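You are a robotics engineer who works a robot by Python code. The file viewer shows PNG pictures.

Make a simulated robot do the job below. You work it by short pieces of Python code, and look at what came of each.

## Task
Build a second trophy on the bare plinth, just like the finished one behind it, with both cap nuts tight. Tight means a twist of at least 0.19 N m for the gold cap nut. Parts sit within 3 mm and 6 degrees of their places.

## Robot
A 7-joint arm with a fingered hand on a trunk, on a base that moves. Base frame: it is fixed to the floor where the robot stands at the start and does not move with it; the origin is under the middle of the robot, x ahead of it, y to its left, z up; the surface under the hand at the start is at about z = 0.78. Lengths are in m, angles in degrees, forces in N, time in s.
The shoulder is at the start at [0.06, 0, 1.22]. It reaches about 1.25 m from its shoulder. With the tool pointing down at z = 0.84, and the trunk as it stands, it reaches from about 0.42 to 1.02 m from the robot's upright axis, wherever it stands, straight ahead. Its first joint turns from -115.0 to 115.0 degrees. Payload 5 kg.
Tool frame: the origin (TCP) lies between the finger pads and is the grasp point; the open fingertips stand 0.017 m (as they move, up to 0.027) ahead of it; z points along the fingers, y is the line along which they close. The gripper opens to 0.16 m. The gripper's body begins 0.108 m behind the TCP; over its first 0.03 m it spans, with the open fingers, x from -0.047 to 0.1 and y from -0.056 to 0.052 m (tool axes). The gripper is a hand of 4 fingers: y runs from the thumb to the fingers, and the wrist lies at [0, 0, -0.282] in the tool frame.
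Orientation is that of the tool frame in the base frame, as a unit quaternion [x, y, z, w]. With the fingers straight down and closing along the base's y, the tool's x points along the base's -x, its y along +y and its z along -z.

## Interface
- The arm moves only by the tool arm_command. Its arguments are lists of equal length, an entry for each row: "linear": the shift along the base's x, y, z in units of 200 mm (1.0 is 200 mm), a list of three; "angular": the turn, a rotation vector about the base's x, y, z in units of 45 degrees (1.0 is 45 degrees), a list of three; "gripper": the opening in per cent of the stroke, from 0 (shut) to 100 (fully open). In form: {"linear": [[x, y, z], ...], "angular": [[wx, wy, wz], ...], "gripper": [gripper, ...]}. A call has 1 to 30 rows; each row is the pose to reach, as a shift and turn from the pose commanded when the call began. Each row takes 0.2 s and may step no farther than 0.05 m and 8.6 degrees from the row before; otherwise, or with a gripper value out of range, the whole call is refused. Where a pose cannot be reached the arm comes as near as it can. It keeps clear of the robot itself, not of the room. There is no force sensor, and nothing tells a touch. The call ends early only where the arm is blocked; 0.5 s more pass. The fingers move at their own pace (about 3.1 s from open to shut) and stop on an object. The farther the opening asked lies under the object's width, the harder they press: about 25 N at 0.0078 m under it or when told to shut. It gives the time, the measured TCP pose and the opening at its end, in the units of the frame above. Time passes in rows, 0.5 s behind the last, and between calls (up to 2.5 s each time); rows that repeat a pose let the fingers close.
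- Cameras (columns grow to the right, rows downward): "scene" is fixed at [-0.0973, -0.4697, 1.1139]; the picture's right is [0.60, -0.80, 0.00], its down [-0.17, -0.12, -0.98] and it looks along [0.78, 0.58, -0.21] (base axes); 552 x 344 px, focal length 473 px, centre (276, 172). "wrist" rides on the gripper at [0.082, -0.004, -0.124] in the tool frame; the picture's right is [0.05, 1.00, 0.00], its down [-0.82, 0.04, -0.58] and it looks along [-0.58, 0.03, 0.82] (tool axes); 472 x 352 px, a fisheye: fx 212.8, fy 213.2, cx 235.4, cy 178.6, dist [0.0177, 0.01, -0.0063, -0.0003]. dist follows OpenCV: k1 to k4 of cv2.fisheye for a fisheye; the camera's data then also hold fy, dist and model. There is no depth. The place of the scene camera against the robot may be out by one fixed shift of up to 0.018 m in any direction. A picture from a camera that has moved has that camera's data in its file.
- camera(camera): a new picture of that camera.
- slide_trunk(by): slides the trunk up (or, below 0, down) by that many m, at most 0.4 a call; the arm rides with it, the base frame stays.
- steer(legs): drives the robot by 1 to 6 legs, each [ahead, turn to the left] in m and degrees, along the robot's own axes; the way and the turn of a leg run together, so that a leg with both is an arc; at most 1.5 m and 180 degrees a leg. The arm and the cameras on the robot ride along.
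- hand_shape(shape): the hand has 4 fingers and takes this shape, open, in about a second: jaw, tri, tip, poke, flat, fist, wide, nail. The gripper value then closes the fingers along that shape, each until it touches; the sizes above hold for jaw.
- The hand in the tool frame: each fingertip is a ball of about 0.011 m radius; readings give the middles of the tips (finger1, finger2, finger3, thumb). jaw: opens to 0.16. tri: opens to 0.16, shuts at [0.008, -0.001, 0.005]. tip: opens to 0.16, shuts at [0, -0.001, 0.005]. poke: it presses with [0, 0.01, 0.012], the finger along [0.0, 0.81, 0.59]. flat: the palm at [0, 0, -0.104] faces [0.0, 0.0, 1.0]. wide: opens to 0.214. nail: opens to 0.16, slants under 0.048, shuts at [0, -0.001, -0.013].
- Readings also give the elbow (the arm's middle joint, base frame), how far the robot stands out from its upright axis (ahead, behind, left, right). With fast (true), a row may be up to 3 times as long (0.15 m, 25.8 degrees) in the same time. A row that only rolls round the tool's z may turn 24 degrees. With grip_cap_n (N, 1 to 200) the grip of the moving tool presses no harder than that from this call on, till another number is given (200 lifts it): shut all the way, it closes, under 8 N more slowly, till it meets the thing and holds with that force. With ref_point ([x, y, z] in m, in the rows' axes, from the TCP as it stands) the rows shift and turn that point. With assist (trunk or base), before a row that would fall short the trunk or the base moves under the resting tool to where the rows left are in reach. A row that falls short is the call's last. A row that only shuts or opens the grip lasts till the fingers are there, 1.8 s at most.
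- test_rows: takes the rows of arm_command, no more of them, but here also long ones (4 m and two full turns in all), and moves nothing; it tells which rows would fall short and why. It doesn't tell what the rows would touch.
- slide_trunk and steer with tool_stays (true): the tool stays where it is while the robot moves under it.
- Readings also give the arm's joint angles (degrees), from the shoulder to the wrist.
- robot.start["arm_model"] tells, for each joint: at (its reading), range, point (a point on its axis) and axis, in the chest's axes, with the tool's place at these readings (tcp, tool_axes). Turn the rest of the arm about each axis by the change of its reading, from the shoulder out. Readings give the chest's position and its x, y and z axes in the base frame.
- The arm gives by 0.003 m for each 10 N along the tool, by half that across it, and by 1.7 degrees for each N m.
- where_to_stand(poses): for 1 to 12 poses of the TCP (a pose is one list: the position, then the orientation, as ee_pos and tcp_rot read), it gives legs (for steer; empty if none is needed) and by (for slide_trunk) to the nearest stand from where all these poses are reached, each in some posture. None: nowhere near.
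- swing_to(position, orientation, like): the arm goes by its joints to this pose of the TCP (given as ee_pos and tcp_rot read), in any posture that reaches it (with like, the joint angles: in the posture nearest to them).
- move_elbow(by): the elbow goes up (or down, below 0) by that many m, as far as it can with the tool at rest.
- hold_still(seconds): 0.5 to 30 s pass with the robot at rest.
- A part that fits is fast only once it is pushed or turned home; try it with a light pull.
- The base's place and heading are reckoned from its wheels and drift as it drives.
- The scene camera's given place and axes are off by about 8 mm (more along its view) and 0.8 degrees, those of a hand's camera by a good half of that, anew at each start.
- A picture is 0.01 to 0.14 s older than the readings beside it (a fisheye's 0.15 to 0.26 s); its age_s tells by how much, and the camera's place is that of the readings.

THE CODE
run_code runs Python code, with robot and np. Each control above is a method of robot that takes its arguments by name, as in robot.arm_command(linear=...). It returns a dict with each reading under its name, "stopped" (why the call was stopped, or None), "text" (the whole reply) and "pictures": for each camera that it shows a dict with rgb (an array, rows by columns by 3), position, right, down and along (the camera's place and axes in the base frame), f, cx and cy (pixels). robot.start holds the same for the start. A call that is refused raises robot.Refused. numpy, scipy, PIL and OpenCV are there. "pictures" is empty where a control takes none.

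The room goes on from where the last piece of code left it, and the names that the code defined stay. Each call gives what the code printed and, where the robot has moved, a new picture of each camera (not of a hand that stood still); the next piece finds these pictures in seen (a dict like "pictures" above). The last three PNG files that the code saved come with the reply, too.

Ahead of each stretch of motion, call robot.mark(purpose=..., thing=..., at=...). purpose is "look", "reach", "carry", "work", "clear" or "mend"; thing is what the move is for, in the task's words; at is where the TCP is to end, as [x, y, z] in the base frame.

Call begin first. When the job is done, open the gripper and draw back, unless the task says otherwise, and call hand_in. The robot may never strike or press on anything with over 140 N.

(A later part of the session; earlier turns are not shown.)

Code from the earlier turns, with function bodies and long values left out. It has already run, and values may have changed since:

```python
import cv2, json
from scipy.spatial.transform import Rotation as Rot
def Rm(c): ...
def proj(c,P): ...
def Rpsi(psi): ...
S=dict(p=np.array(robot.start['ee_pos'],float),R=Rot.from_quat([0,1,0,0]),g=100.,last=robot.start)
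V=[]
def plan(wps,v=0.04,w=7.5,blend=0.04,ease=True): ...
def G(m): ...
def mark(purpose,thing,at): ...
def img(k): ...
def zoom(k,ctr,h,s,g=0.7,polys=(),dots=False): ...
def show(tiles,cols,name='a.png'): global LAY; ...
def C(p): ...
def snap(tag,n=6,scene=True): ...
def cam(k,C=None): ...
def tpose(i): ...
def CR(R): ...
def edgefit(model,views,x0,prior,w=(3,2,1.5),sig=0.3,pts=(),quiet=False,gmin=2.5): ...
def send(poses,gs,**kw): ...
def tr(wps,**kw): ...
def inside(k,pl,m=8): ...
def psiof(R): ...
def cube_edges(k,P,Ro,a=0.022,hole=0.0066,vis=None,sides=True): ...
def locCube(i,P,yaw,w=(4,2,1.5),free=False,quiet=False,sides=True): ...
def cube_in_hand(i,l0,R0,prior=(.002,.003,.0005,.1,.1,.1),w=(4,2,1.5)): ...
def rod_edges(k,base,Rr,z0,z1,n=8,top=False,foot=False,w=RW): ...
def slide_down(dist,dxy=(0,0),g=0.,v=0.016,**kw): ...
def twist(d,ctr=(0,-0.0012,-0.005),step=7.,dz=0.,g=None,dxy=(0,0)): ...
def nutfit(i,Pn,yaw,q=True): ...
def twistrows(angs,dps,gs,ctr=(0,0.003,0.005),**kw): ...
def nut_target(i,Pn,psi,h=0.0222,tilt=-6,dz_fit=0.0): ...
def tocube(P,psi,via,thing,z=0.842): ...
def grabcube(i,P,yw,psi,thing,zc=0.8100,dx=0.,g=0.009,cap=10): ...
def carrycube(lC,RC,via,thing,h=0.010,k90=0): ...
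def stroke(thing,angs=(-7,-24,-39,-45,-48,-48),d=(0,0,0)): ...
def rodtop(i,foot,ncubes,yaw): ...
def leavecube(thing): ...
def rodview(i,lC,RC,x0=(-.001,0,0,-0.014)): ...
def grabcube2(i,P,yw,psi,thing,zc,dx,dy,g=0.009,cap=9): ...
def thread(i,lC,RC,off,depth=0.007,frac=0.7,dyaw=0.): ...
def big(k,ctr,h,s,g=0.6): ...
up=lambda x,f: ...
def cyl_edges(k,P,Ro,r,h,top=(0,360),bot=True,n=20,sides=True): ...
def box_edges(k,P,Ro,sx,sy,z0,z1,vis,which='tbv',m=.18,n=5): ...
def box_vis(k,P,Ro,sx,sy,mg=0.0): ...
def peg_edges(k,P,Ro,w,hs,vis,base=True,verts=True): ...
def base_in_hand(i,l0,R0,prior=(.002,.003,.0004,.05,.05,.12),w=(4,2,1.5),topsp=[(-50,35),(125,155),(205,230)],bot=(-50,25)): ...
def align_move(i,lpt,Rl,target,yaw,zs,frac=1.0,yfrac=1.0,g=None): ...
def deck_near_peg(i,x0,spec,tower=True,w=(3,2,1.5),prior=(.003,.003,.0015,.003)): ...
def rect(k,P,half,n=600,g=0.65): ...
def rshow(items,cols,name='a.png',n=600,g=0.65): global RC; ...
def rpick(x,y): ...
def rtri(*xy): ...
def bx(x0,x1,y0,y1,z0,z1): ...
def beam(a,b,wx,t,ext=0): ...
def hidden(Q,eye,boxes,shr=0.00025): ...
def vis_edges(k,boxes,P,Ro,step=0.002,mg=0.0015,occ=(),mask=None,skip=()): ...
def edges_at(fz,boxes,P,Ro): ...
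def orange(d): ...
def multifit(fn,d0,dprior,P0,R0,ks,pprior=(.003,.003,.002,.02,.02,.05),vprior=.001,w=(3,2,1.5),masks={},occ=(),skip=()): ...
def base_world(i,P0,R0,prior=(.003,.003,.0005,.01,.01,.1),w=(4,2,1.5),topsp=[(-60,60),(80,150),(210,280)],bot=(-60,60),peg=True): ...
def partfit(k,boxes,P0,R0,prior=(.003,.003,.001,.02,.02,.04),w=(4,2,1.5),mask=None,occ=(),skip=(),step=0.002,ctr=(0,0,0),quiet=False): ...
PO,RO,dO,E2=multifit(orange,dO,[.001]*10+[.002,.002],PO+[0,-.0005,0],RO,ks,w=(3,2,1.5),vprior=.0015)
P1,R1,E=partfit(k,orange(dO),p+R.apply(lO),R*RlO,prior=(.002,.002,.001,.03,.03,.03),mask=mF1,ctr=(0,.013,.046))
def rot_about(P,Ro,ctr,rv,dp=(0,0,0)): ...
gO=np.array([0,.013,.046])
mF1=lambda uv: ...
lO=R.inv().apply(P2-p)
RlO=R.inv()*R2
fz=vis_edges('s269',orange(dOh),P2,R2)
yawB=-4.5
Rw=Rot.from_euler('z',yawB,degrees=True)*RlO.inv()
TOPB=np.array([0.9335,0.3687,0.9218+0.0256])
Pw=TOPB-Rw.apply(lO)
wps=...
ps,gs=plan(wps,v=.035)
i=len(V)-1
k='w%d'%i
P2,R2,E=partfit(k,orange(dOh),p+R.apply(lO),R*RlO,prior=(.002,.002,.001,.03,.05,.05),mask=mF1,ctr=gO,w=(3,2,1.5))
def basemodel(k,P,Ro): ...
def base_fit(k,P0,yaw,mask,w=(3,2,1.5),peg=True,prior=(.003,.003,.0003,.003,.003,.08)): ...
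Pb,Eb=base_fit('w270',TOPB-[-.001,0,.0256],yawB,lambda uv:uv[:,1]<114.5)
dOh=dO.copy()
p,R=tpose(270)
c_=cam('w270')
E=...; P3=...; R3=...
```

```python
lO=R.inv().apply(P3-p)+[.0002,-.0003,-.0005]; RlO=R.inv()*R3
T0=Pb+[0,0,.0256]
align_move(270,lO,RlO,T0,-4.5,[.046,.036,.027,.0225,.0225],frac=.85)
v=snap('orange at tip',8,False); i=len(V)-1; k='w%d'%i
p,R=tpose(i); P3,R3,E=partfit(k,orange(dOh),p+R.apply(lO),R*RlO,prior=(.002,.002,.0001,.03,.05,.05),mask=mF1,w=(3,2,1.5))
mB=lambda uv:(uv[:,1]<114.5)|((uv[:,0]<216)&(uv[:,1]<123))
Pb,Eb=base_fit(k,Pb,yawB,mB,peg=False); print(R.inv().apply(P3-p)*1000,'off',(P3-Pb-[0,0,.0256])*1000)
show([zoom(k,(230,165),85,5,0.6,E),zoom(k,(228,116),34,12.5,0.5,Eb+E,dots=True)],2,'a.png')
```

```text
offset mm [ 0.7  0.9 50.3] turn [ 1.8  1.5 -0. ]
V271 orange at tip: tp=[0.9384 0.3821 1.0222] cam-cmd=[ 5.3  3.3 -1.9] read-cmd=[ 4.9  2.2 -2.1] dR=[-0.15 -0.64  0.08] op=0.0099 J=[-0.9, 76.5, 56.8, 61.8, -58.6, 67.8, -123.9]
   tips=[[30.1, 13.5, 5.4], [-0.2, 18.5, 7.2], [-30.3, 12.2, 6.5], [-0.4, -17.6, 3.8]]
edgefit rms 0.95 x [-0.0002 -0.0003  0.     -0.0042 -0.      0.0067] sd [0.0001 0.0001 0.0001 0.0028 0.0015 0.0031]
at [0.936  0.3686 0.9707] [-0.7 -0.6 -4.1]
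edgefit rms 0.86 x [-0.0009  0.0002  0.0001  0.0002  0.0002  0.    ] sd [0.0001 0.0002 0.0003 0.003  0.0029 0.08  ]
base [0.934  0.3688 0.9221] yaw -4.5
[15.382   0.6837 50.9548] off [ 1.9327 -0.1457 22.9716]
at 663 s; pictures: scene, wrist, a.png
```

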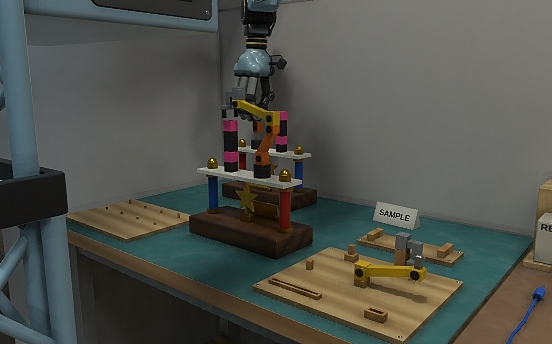

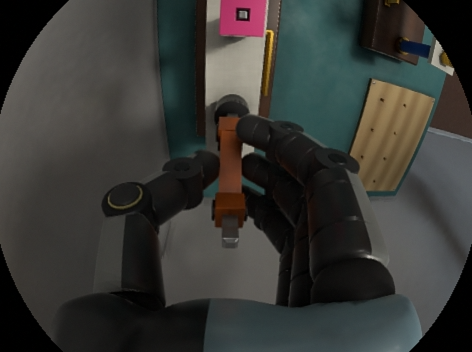

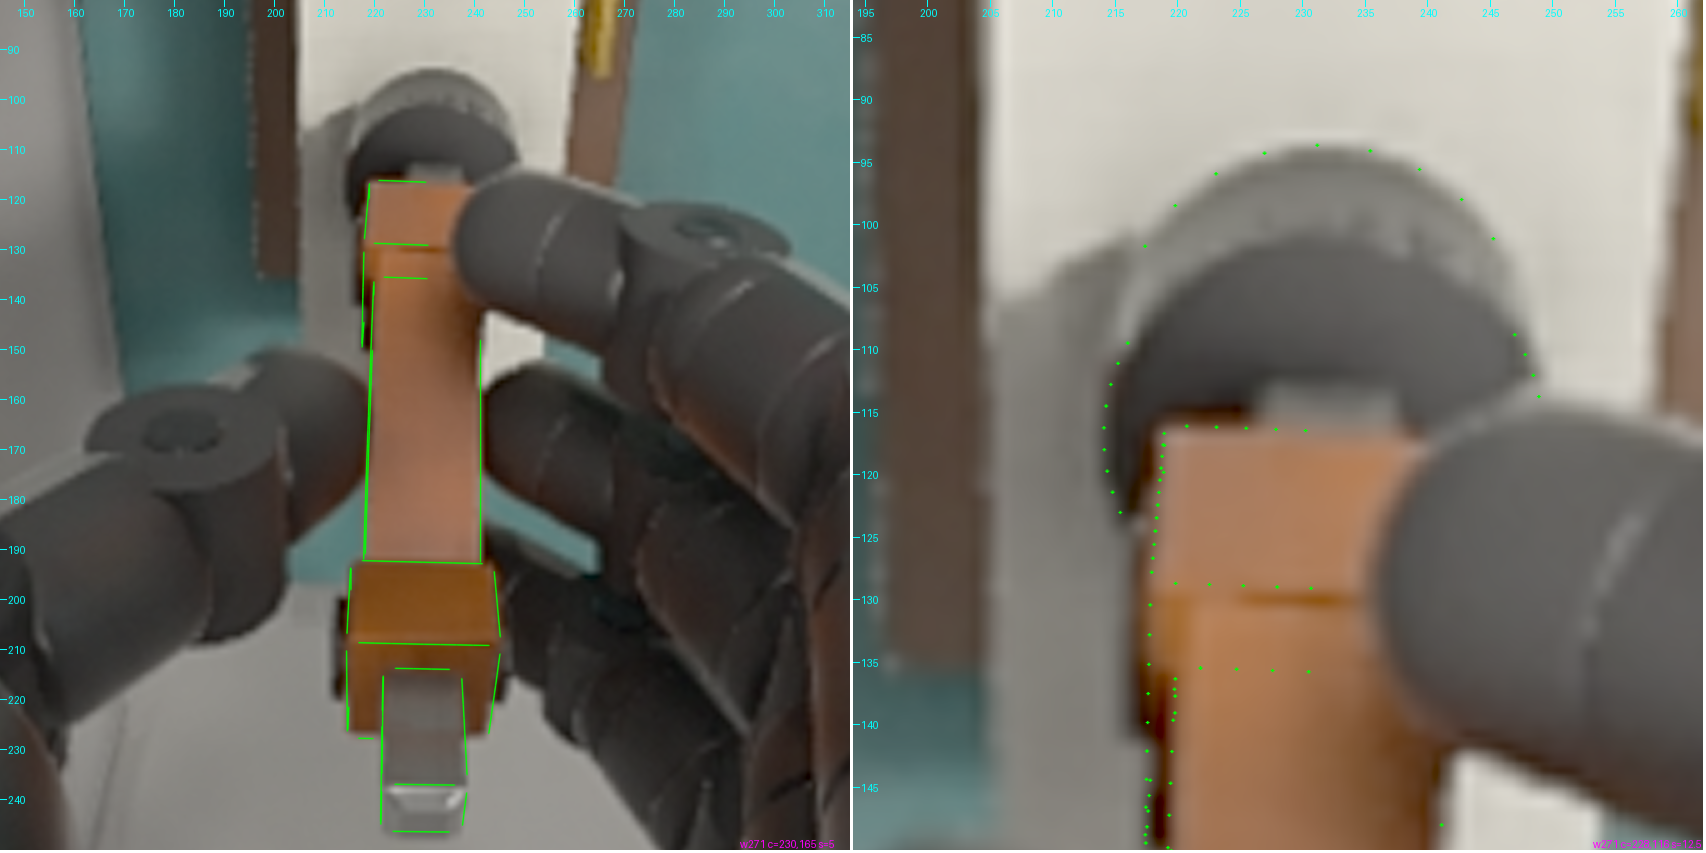

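```python
lO=R.inv().apply(P3-p); RlO=R.inv()*R3
align_move(271,lO,RlO,Pb+[.0002,0,.0256],-4.5,[.0225,.020,.0165,.013,.013],frac=.6,yfrac=.5)
v=snap('orange on tip',8,False); i=len(V)-1; k='w%d'%i
p,R=tpose(i); P3,R3,E=partfit(k,orange(dOh),p+R.apply(lO),R*RlO,prior=(.002,.002,.0005,.03,.05,.05),mask=mF1,w=(3,2,1.5))
Pb,Eb=base_fit(k,Pb,yawB,mB,peg=False); print(R.inv().apply(P3-p)*1000,'off',(P3-Pb-[0,0,.0256])*1000)
show([zoom(k,(230,165),85,5,0.6,E),zoom(k,(228,116),34,12.5,0.5,Eb+E,dots=True)],2,'a.png')
```

```text
offset mm [ 1.7 -0.1 23. ] turn [ 0.4  0.4 -0.2]
V272 orange on tip: tp=[0.9367 0.3797 1.0109] cam-cmd=[ 5.   1.1 -3.4] read-cmd=[ 2.6  0.2 -1.3] dR=[-0.2  -0.67  0.36] op=0.01 J=[-0.6, 77.0, 56.6, 62.2, -58.5, 67.1, -124.0]
   tips=[[30.1, 13.5, 5.4], [-0.2, 18.5, 7.2], [-30.3, 12.2, 6.5], [-0.4, -17.6, 3.8]]
edgefit rms 0.96 x [ 0.0004  0.0008 -0.0002  0.0152 -0.0086  0.0035] sd [0.0001 0.0001 0.0002 0.0033 0.0016 0.0033]
at [0.9344 0.3674 0.9591] [ 0.6 -0.7 -3.8]
edgefit rms 0.47 x [ 0.0003 -0.0013  0.     -0.0002 -0.0001 -0.    ] sd [0.0001 0.0002 0.0003 0.003  0.0029 0.08  ]
base [0.9344 0.3675 0.9221] yaw -4.5
[14.5503  0.3432 51.2049] off [ 0.037  -0.0232 11.3548]
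at 664 s; pictures: scene, wrist, a.png
```

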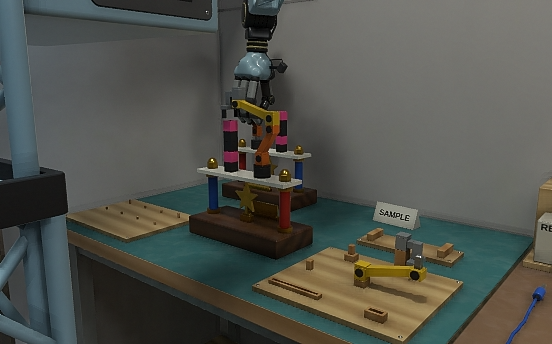

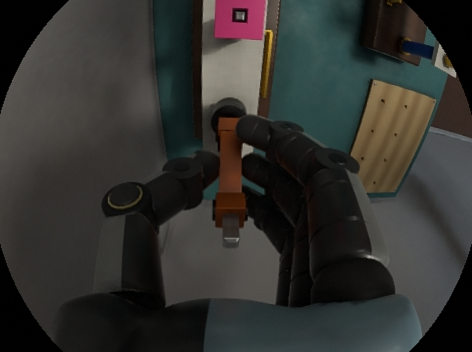

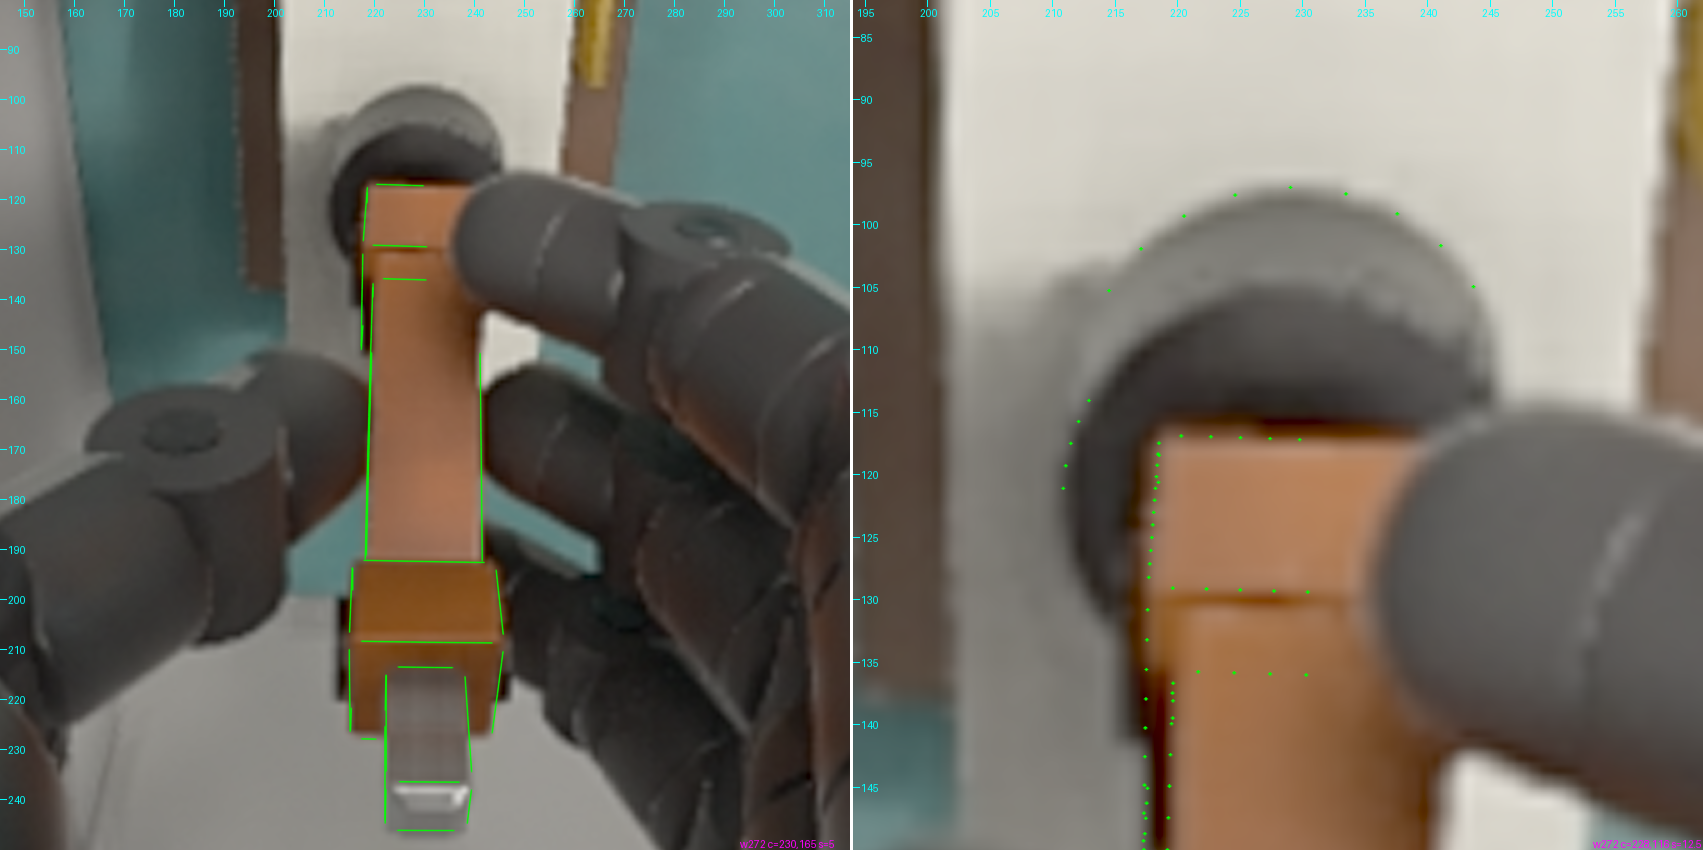

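```python
mark('work','orange link',[0.9365,0.381,0.998])
P_=S['p'].copy(); R_=S['R']
send([(P_+[0,.0003,-z],R_) for z in (.004,.009,.013,.0155,.0165,.0165)],[G(.009)]*6)
v=snap('orange down',8,False); i=len(V)-1; k='w%d'%i
lO=R.inv().apply(P3-p); RlO=R.inv()*R3
p,R=tpose(i); P3,R3,E=partfit(k,orange(dOh),p+R.apply(lO),R*RlO,prior=(.002,.002,.0005,.03,.05,.05),mask=mF1,w=(3,2,1.5))
Pb,Eb=base_fit(k,Pb,yawB,lambda uv:(uv[:,1]<114.5)|((uv[:,0]<214)&(uv[:,1]<133)),peg=False); print(R.inv().apply(P3-p)*1000,'off',(P3-Pb-[0,0,.0256])*1000)
show([zoom(k,(230,165),85,5,0.6,E),zoom(k,(228,120),34,12.5,0.5,Eb+E,dots=True)],2,'a.png')
```

```text
V273 orange down: tp=[0.9369 0.3801 0.9995] cam-cmd=[5.2 1.3 1.8] read-cmd=[3.2 2.1 2. ] dR=[-0.15 -0.77  0.35] op=0.01 J=[-1.0, 77.9, 56.0, 61.7, -58.7, 66.2, -124.1]
   tips=[[30.1, 13.5, 5.4], [-0.2, 18.5, 7.2], [-30.5, 11.6, 5.4], [0.4, -17.4, 2.9]]
edgefit rms 1.00 x [-0.0006 -0.0008  0.002  -0.0306  0.0046 -0.0043] sd [0.0001 0.0001 0.0002 0.0037 0.0016 0.0033]
at [0.9341 0.3671 0.9497] [-1.1 -0.7 -4. ]
edgefit rms 0.60 x [-0.0001  0.0003  0.0001 -0.0006  0.0004 -0.    ] sd [0.0001 0.0002 0.0003 0.003  0.0029 0.08  ]
base [0.9342 0.3677 0.9222] yaw -4.5
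[15.2592  0.8963 49.2091] off [-0.0871 -0.6037  1.9092]
at 666 s; pictures: scene, wrist, a.png
```

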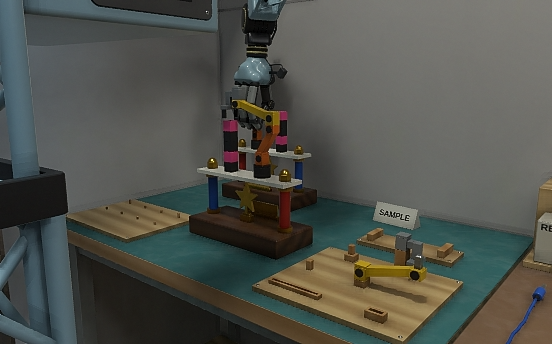

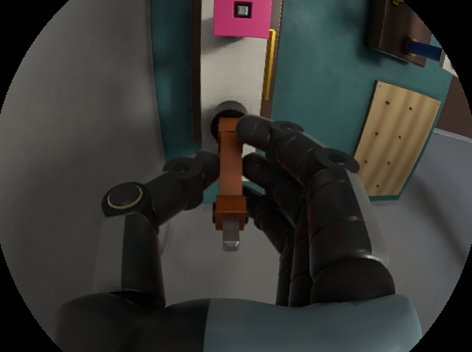

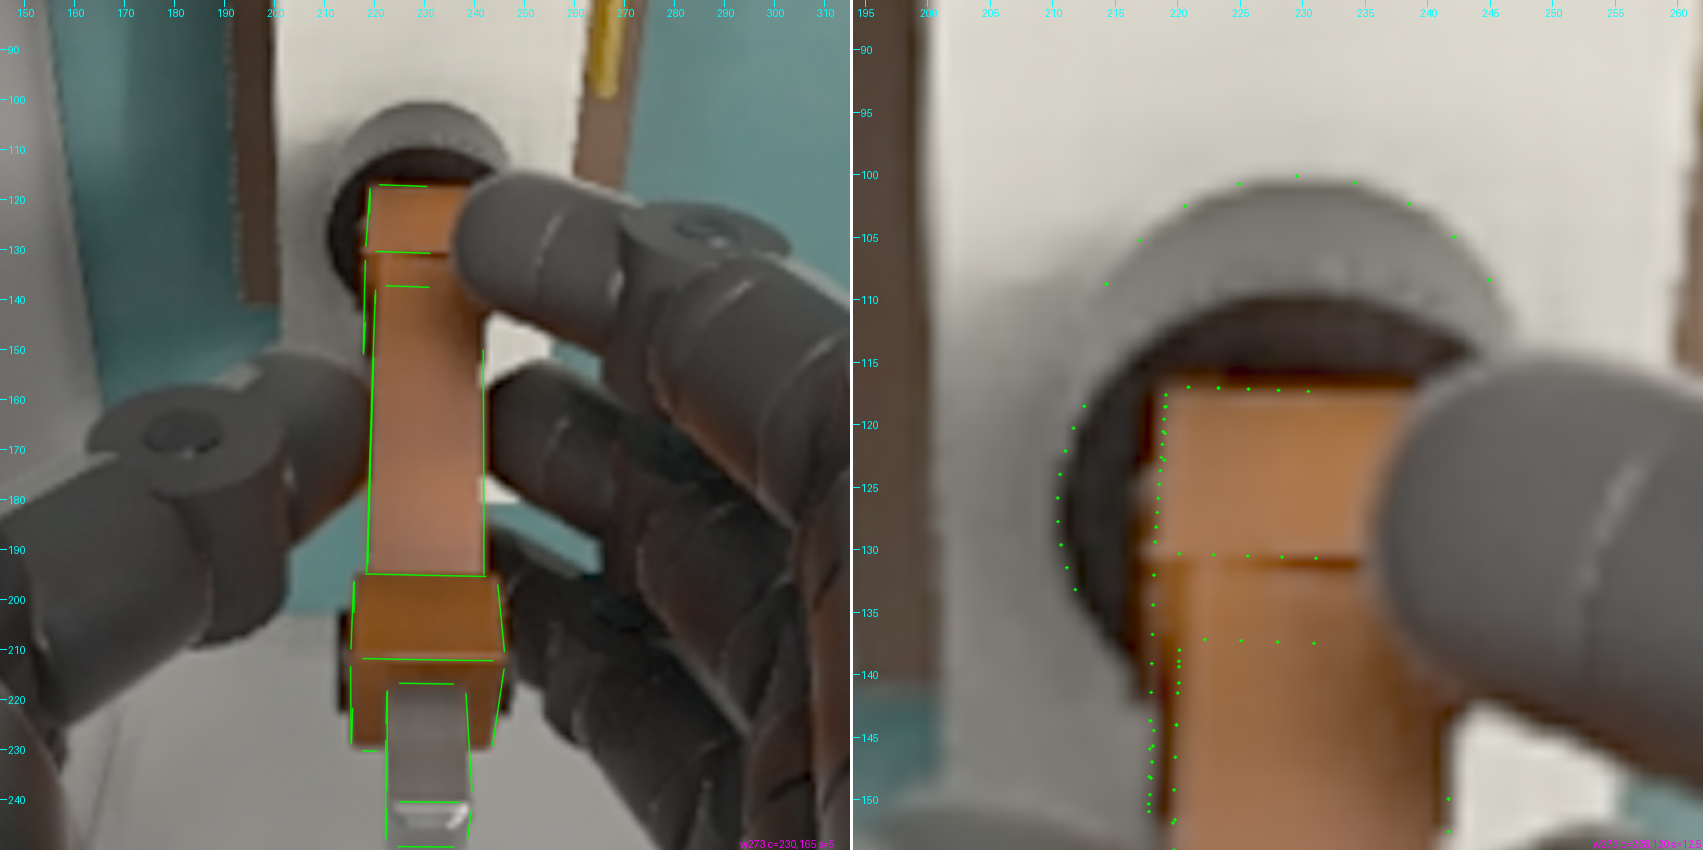

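```python
def views_of(P,dmax=0.4,rng=None):
    ks=[]
    for j in (rng or range(len(V))):
        k='w%d'%j; c_=cam(k); u=proj(c_,P)[0]; d=np.linalg.norm(P-c_['position']); q=(P-c_['position'])@Rm(c_).T
        if q[2]>0 and inside(k,[P],3)[0] and u[1]<300 and d<dmax: ks.append((k,round(float(d),3),u.round().tolist(),c_['position'].round(3).tolist()))
    return ks
Py=np.array([0.552,-0.205,0.82])
for q in views_of(Py,.45): print(q)
rshow([(k,Py,0.075) for k in ['w2','w3','w5','w17','w67','w68','w1','w6','w247']],3)
```

```text
('w2', 0.339, [285.0, 190.0], [0.459, -0.004, 1.076])
('w3', 0.256, [299.0, 268.0], [0.468, 0.009, 0.934])
('w4', 0.255, [296.0, 267.0], [0.471, 0.008, 0.935])
('w5', 0.314, [280.0, 209.0], [0.468, 0.008, 1.035])
('w6', 0.391, [186.0, 177.0], [0.616, 0.017, 1.135])
('w7', 0.417, [134.0, 180.0], [0.715, 0.017, 1.134])
('w16', 0.197, [322.0, 132.0], [0.448, -0.136, 0.972])
('w17', 0.27, [265.0, 106.0], [0.473, -0.13, 1.067])
('w67', 0.32, [54.0, 201.0], [0.784, -0.054, 0.981])
('w68', 0.304, [36.0, 229.0], [0.787, -0.05, 0.935])
('w69', 0.305, [37.0, 229.0], [0.787, -0.049, 0.936])
('w70', 0.316, [50.0, 213.0], [0.784, -0.049, 0.966])
('w267', 0.255, [309.0, 11.0], [0.655, -0.162, 1.05])
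('w268', 0.195, [357.0, 9.0], [0.66, -0.164, 0.977])
('w269', 0.231, [326.0, 14.0], [0.656, -0.166, 1.022])
at 666 s; pictures: a.png
```

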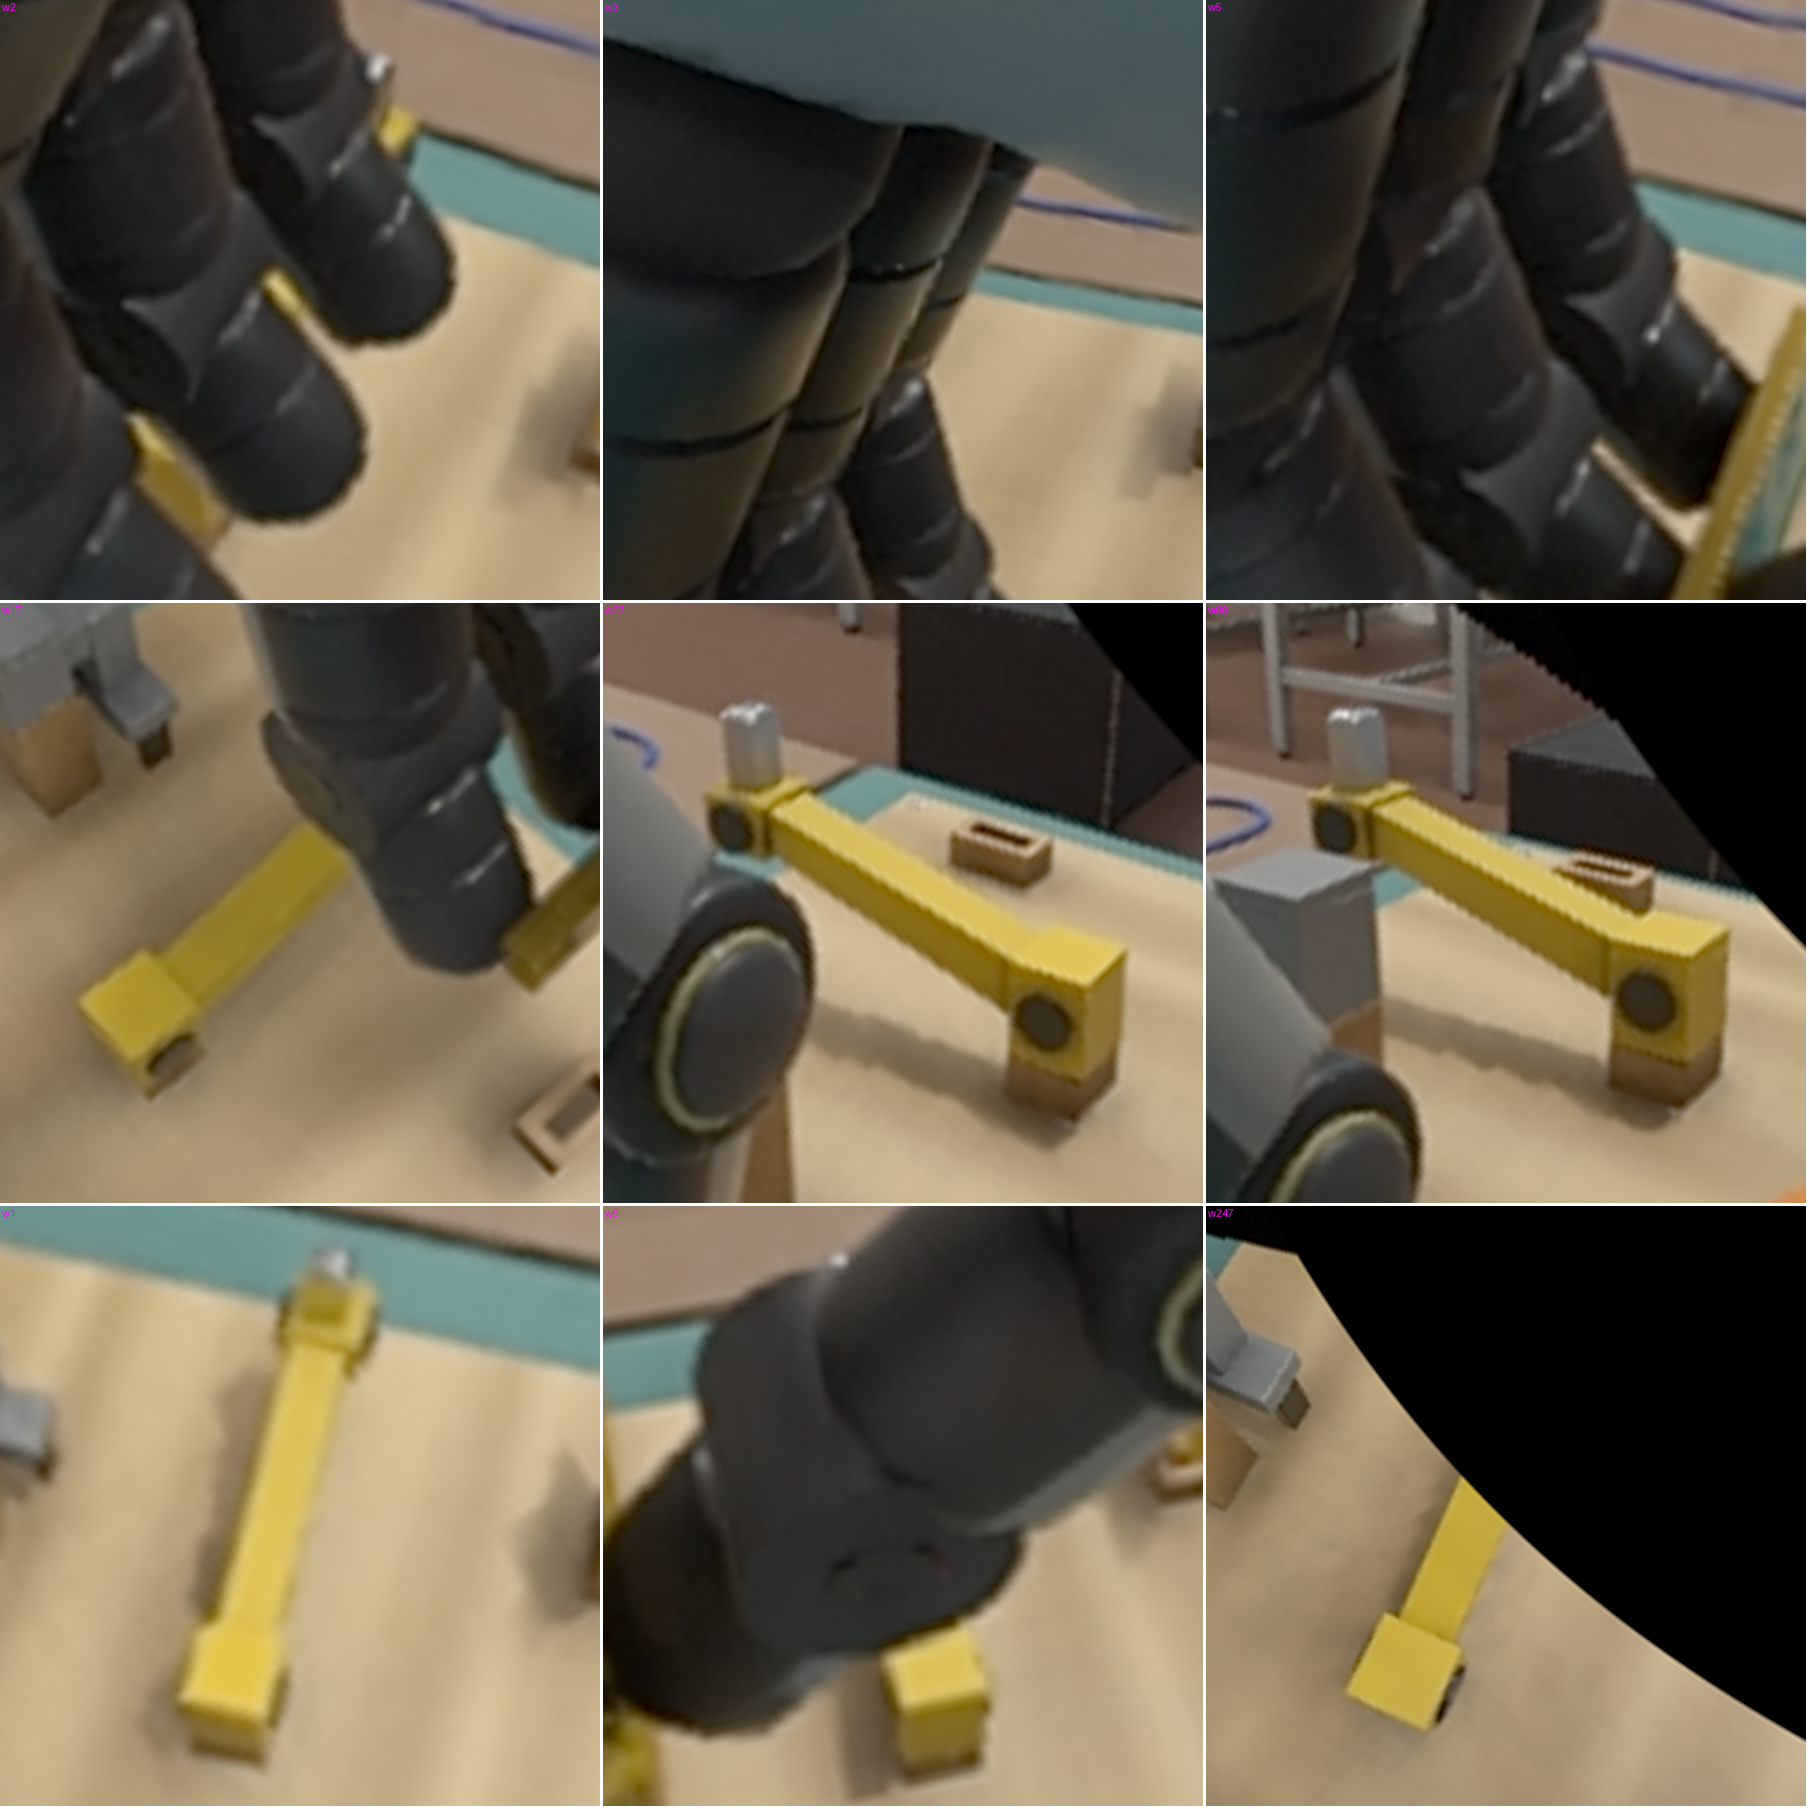

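```python
print('hub ++',rtri((79,1000),(1086,981),(1688,951),(180,1694),(1348,1692)))
print('hub -+',rtri((140,1052),(1126,946),(1729,931),(265,1708),(1425,1729)))
print('hub +-',rtri((140,952),(1010,955),(1611,938),(1389,1613)))
print('far ++',rtri((762,805),(1368,803),(283,1335)))
print('far +-',rtri((707,795),(1312,793),(297,1270)))
print('peg',rtri((750,710),(1355,713),(335,1262),(378,66)))
def yellow(d):
    sx,sy,h1,oy,z2,z3,ux,uy,bw,bt,za,zb=d
    return [bx(-sx/2,sx/2,-sy/2,sy/2,0,h1),bx(-ux/2,ux/2,-oy-uy/2,-oy+uy/2,z2,z3),beam([0,-.005,za],[0,-oy+.005,zb],bw,bt),bx(-.005,.005,-oy-.005,-oy+.005,z3,z3+.0183)]
```

```text
hub ++ (array([ 0.5679, -0.1483,  0.8265]), [0.3, 1.2, 0.7, 0.9, 1.7])
hub -+ (array([ 0.5483, -0.1485,  0.825 ]), [2.3, 1.9, 1.6, 0.6, 0.8])
hub +- (array([ 0.5668, -0.1675,  0.8253]), [0.9, 0.9, 0.5, 1.9])
far ++ (array([ 0.5633, -0.239 ,  0.8429]), [0.3, 0.3, 0.1])
far +- (array([ 0.5635, -0.2577,  0.842 ]), [1.5, 0.7, 1.3])
peg (array([ 0.5523, -0.2505,  0.8616]), [0.1, 0.7, 0.5, 0.9])
at 666 s; pictures: none, as the robot has not moved
```

```python
dY0=np.array([.0194,.0194,.026,.0905,.031,.046,.0194,.0194,.015,.014,.0185,.038])
PY0=np.array([0.5575,-0.1577,0.7994]); RY0=Rot.from_euler('xz',[2,-2.7],degrees=True)
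def darkmask(k,thr=75,r=2.5):
    I=np.array(img(k),np.float32); M=((I.max(2)<thr)&(I.max(2)-I.min(2)<22)).astype(np.uint8); M=cv2.morphologyEx(M,cv2.MORPH_OPEN,np.ones((9,9),np.uint8)); D=cv2.distanceTransform(1-M,cv2.DIST_L2,3)
    return lambda uv:D[np.clip(np.round(uv[:,1]).astype(int),0,351),np.clip(np.round(uv[:,0]).astype(int),0,471)]>r
ks=['w17','w67','w68','w1','w247','w267','w268','w269']
mk={k:darkmask(k,60) for k in ks}
PY,RY,dY,E=multifit(yellow,dY0,[.0005,.0005,.001,.002,.002,.002,.0005,.0005,.001,.001,.002,.002],PY0,RY0,ks,masks=mk,vprior=.0015,w=(4,3,2))
PY,RY,dY,E=multifit(yellow,dY,[.0005,.0005,.001,.002,.002,.002,.0005,.0005,.001,.001,.002,.002],PY,RY,ks,masks=mk,vprior=.0015,w=(3,2,1.5))
rshow([(k,Py,0.075,E[k]) for k in ['w17','w67','w68','w1','w267','w268']],3)
```

```text
P [ 0.5581 -0.1565  0.7996] rot [ 2.3 -0.1 -2.5] d [19.8 19.6 25.6 91.3 31.  46.3 19.4 19.  13.7 13.7 14.9 38.7]
{'w17': [-0.1, -0.6, -0.2], 'w67': [0.3, 1.4, 0.1], 'w68': [-0.2, 0.5, 0.4], 'w1': [-0.6, 2.3, 3.3], 'w247': [0.6, -1.6, -0.6], 'w267': [-0.1, -1.0, -2.5], 'w268': [0.9, 0.5, 0.1], 'w269': [-0.6, -1.2, -0.5]}
P [ 0.558  -0.1564  0.7995] rot [ 2.2  0.  -2.5] d [19.8 19.6 25.7 91.3 30.9 46.2 19.5 18.9 13.7 13.7 15.  38.6]
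{'w17': [-0.2, -0.6, 0.0], 'w67': [0.3, 1.3, 0.1], 'w68': [-0.1, 0.5, 0.6], 'w1': [-0.5, 2.1, 3.2], 'w247': [0.6, -1.6, -0.8], 'w267': [-0.1, -1.1, -2.6], 'w268': [0.8, 0.5, -0.1], 'w269': [-0.6, -1.2, -0.4]}
at 666 s; pictures: a.png
```

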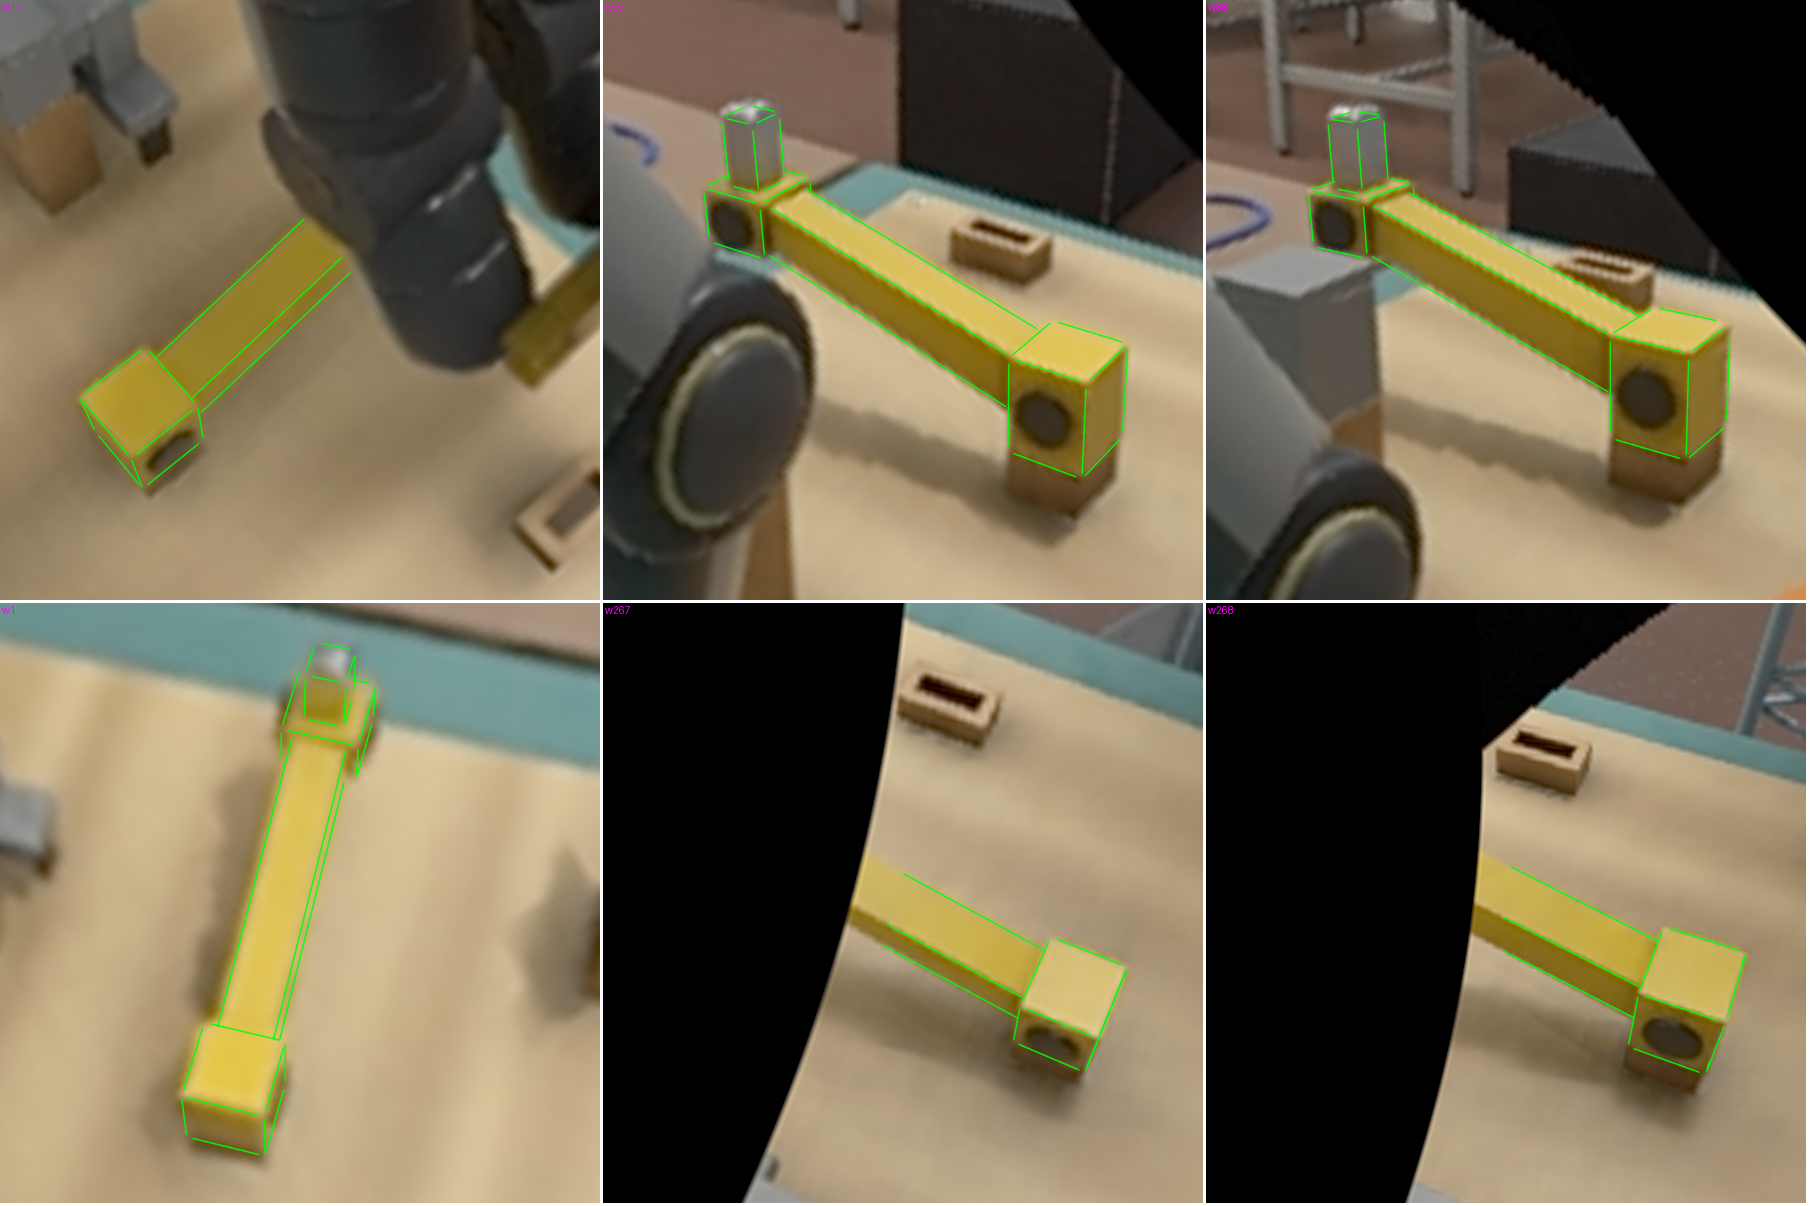

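```python
Pg=np.array([0.637,-0.232,0.838])
for q in views_of(Pg,.45): print(q)
rshow([(k,Pg,0.058) for k in ['w2','w16','w17','w1','w7','w68','w248','w267','w268']],3)
```

```text
('w2', 0.375, [331.0, 211.0], [0.459, -0.004, 1.076])
('w3', 0.31, [357.0, 279.0], [0.468, 0.009, 0.934])
('w4', 0.307, [354.0, 278.0], [0.471, 0.008, 0.935])
('w5', 0.354, [330.0, 225.0], [0.468, 0.008, 1.035])
('w6', 0.388, [233.0, 194.0], [0.616, 0.017, 1.135])
('w7', 0.394, [178.0, 196.0], [0.715, 0.017, 1.134])
('w16', 0.251, [388.0, 163.0], [0.448, -0.136, 0.972])
('w17', 0.299, [327.0, 131.0], [0.473, -0.13, 1.067])
('w67', 0.271, [105.0, 231.0], [0.784, -0.054, 0.981])
('w68', 0.255, [90.0, 265.0], [0.787, -0.05, 0.935])
('w69', 0.256, [91.0, 265.0], [0.787, -0.049, 0.936])
('w70', 0.268, [102.0, 244.0], [0.784, -0.049, 0.966])
at 666 s; pictures: a.png
```

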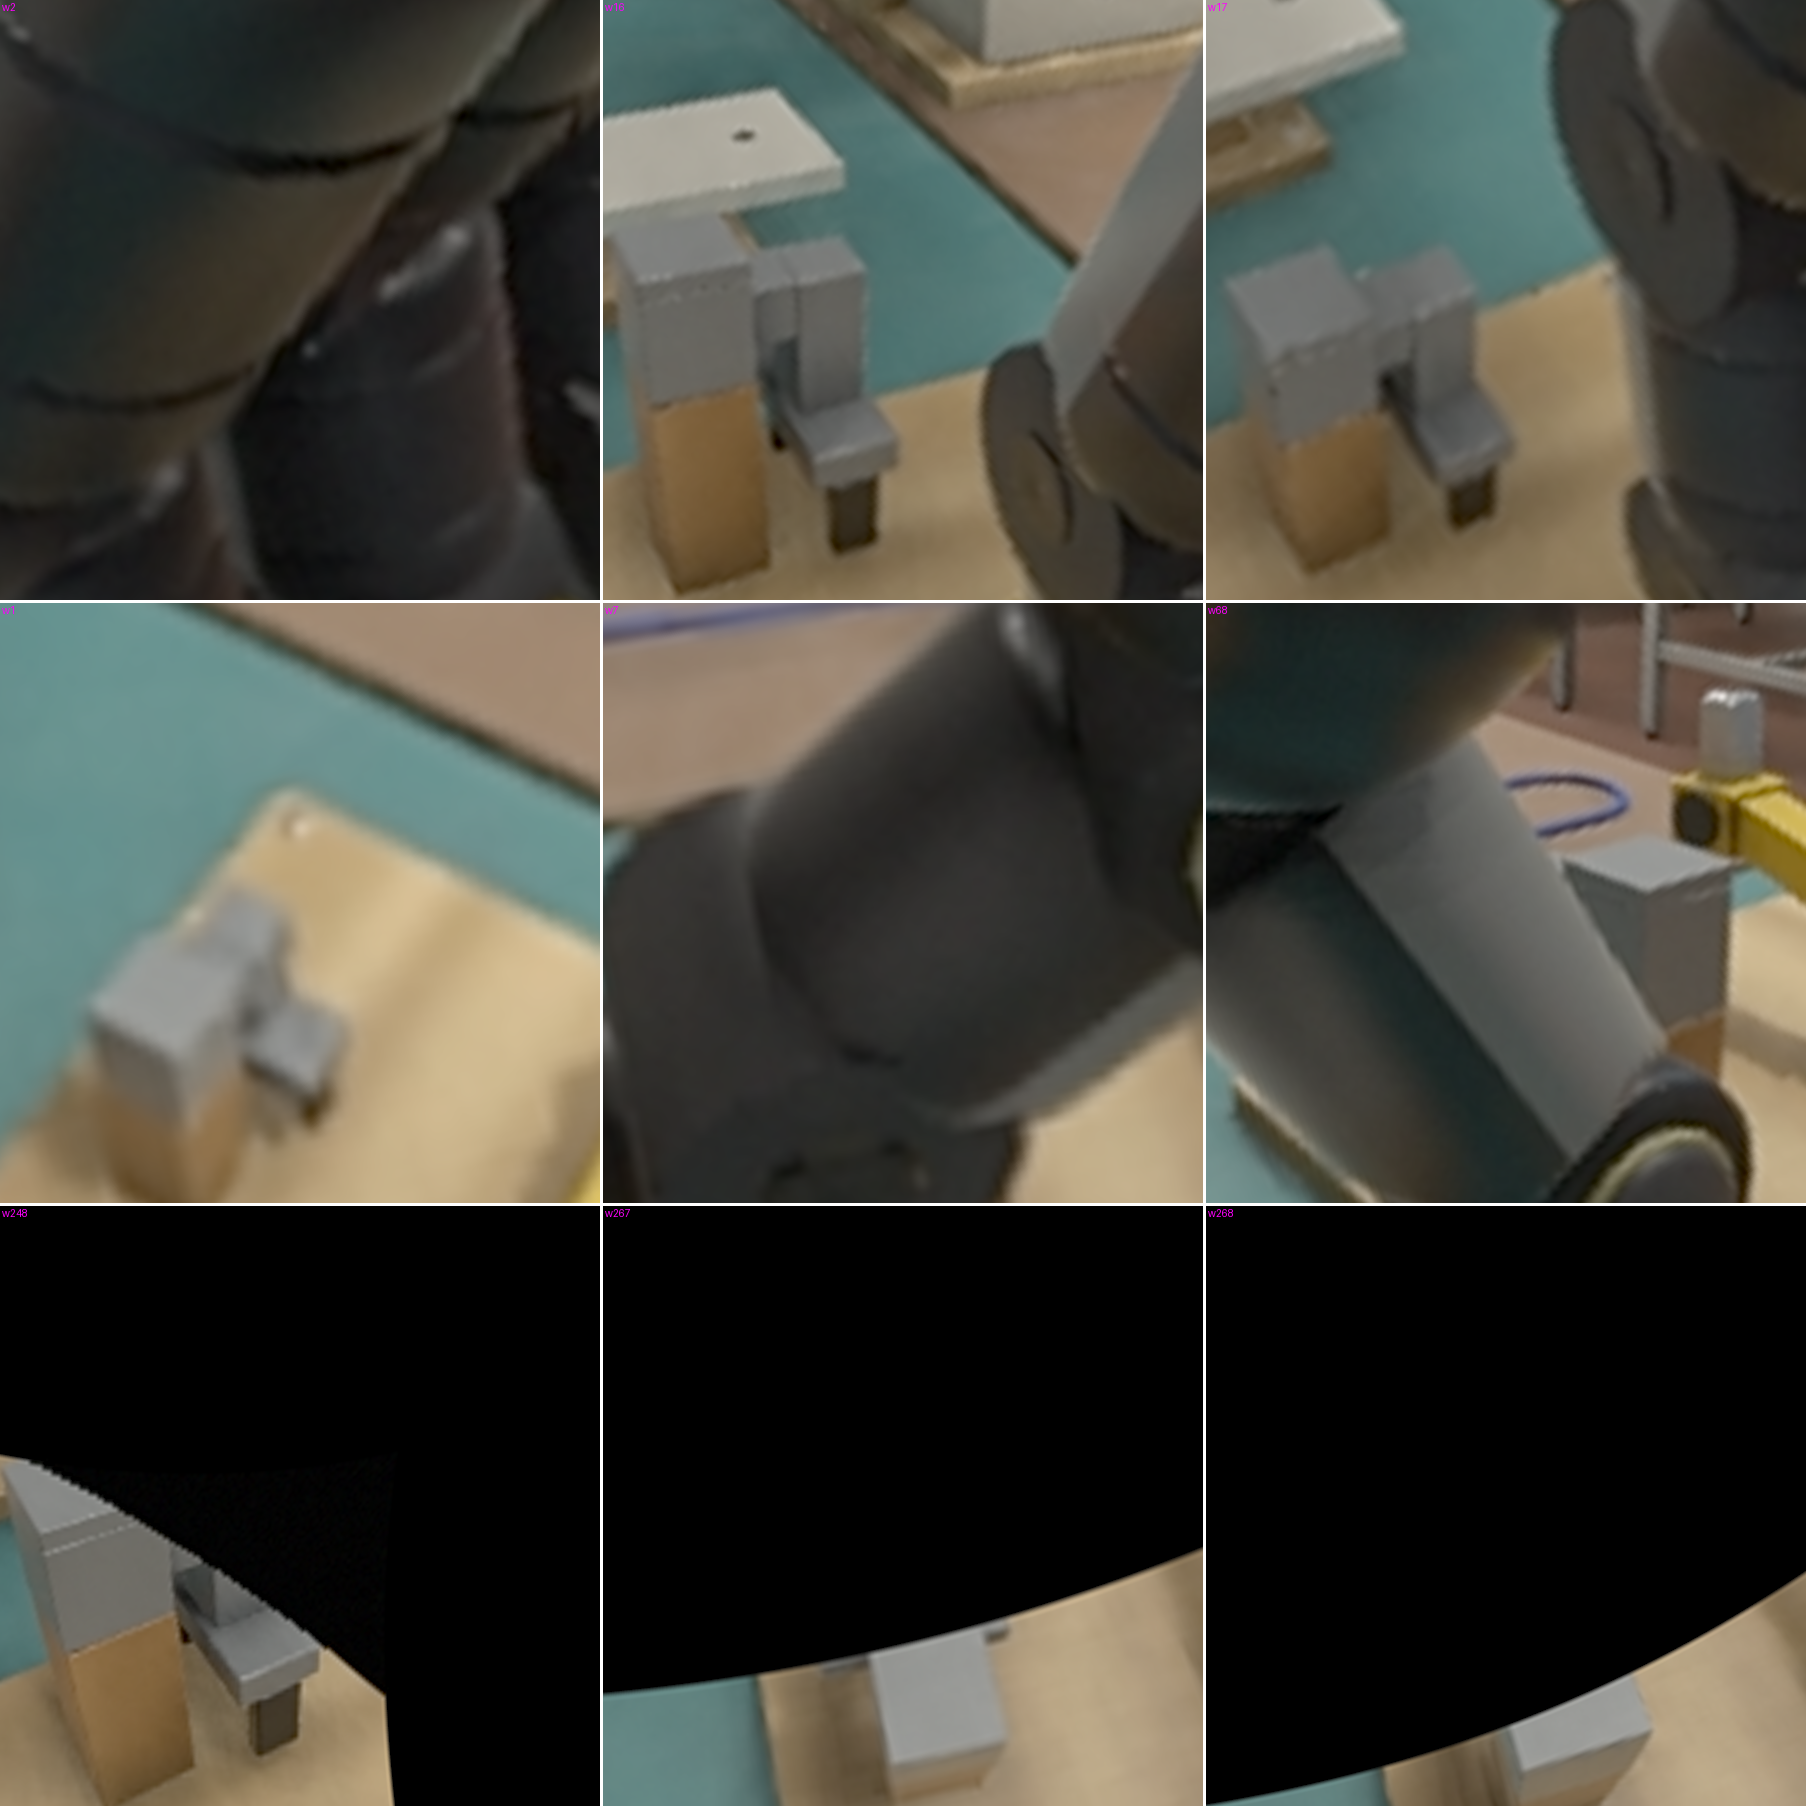

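```python
print('hub top -+',rtri((633,278),(1266,357),(172,1054),(42,1532),(1003,1741),(1651,1728),(1733,859)))
print('hub top ++',rtri((615,231),(1227,280),(90,996),(891,1761),(1521,1771),(1648,889)))
print('hub top --',rtri((752,262),(1372,319),(246,976)))
print('hub bot -+',rtri((653,404),(1286,449),(72,1655)))
print('hub bot --',rtri((757,386),(1382,407),(176,1616)))
print('stem top --',rtri((866,267),(1474,287),(292,930)))
print('stem top +-',rtri((842,237),(1446,248),(238,888)))
print('palm top -+',rtri((815,455),(1439,459),(243,1680),(305,1075)))
print('palm top --',rtri((898,438),(1514,436),(322,1646),(348,1022)))
print('palm bot -+',rtri((816,484),(1442,482),(246,1706)))
print('finger bot -+',rtri((835,552),(1457,527),(260,1757)))
print('finger bot --',rtri((877,541),(1494,511),(299,1738)))
print('stem foot -+',rtri((803,412),(1423,413),(219,1622)))
```

```text
hub top -+ (array([ 0.6325, -0.181 ,  0.8596]), [1.4, 0.3, 1.3, 2.0, 0.8, 0.2, 1.2])
hub top ++ (array([ 0.6514, -0.1823,  0.8598]), [1.1, 0.6, 1.6, 0.8, 1.3, 1.3])
hub top -- (array([ 0.6308, -0.2006,  0.8587]), [0.9, 0.1, 0.8])
hub bot -+ (array([ 0.63  , -0.1808,  0.8346]), [1.3, 0.4, 1.3])
hub bot -- (array([ 0.631 , -0.2005,  0.8316]), [1.3, 0.7, 1.0])
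stem top -- (array([ 0.632 , -0.2213,  0.8506]), [0.7, 1.8, 2.3])
stem top +- (array([ 0.645 , -0.2232,  0.8499]), [0.1, 0.7, 0.8])
palm top -+ (array([ 0.6223, -0.208 ,  0.819 ]), [1.4, 0.8, 1.7, 0.6])
palm top -- (array([ 0.6208, -0.224 ,  0.8181]), [1.1, 0.2, 1.8, 0.7])
palm bot -+ (array([ 0.6201, -0.2069,  0.8142]), [1.4, 1.1, 1.6])
finger bot -+ (array([ 0.6199, -0.2097,  0.7962]), [0.9, 0.9, 1.2])
finger bot -- (array([ 0.6192, -0.2184,  0.7961]), [0.9, 0.8, 1.2])
stem foot -+ (array([ 0.6325, -0.2097,  0.822 ]), [1.2, 0.5, 0.8])
at 666 s; pictures: none, as the robot has not moved
```

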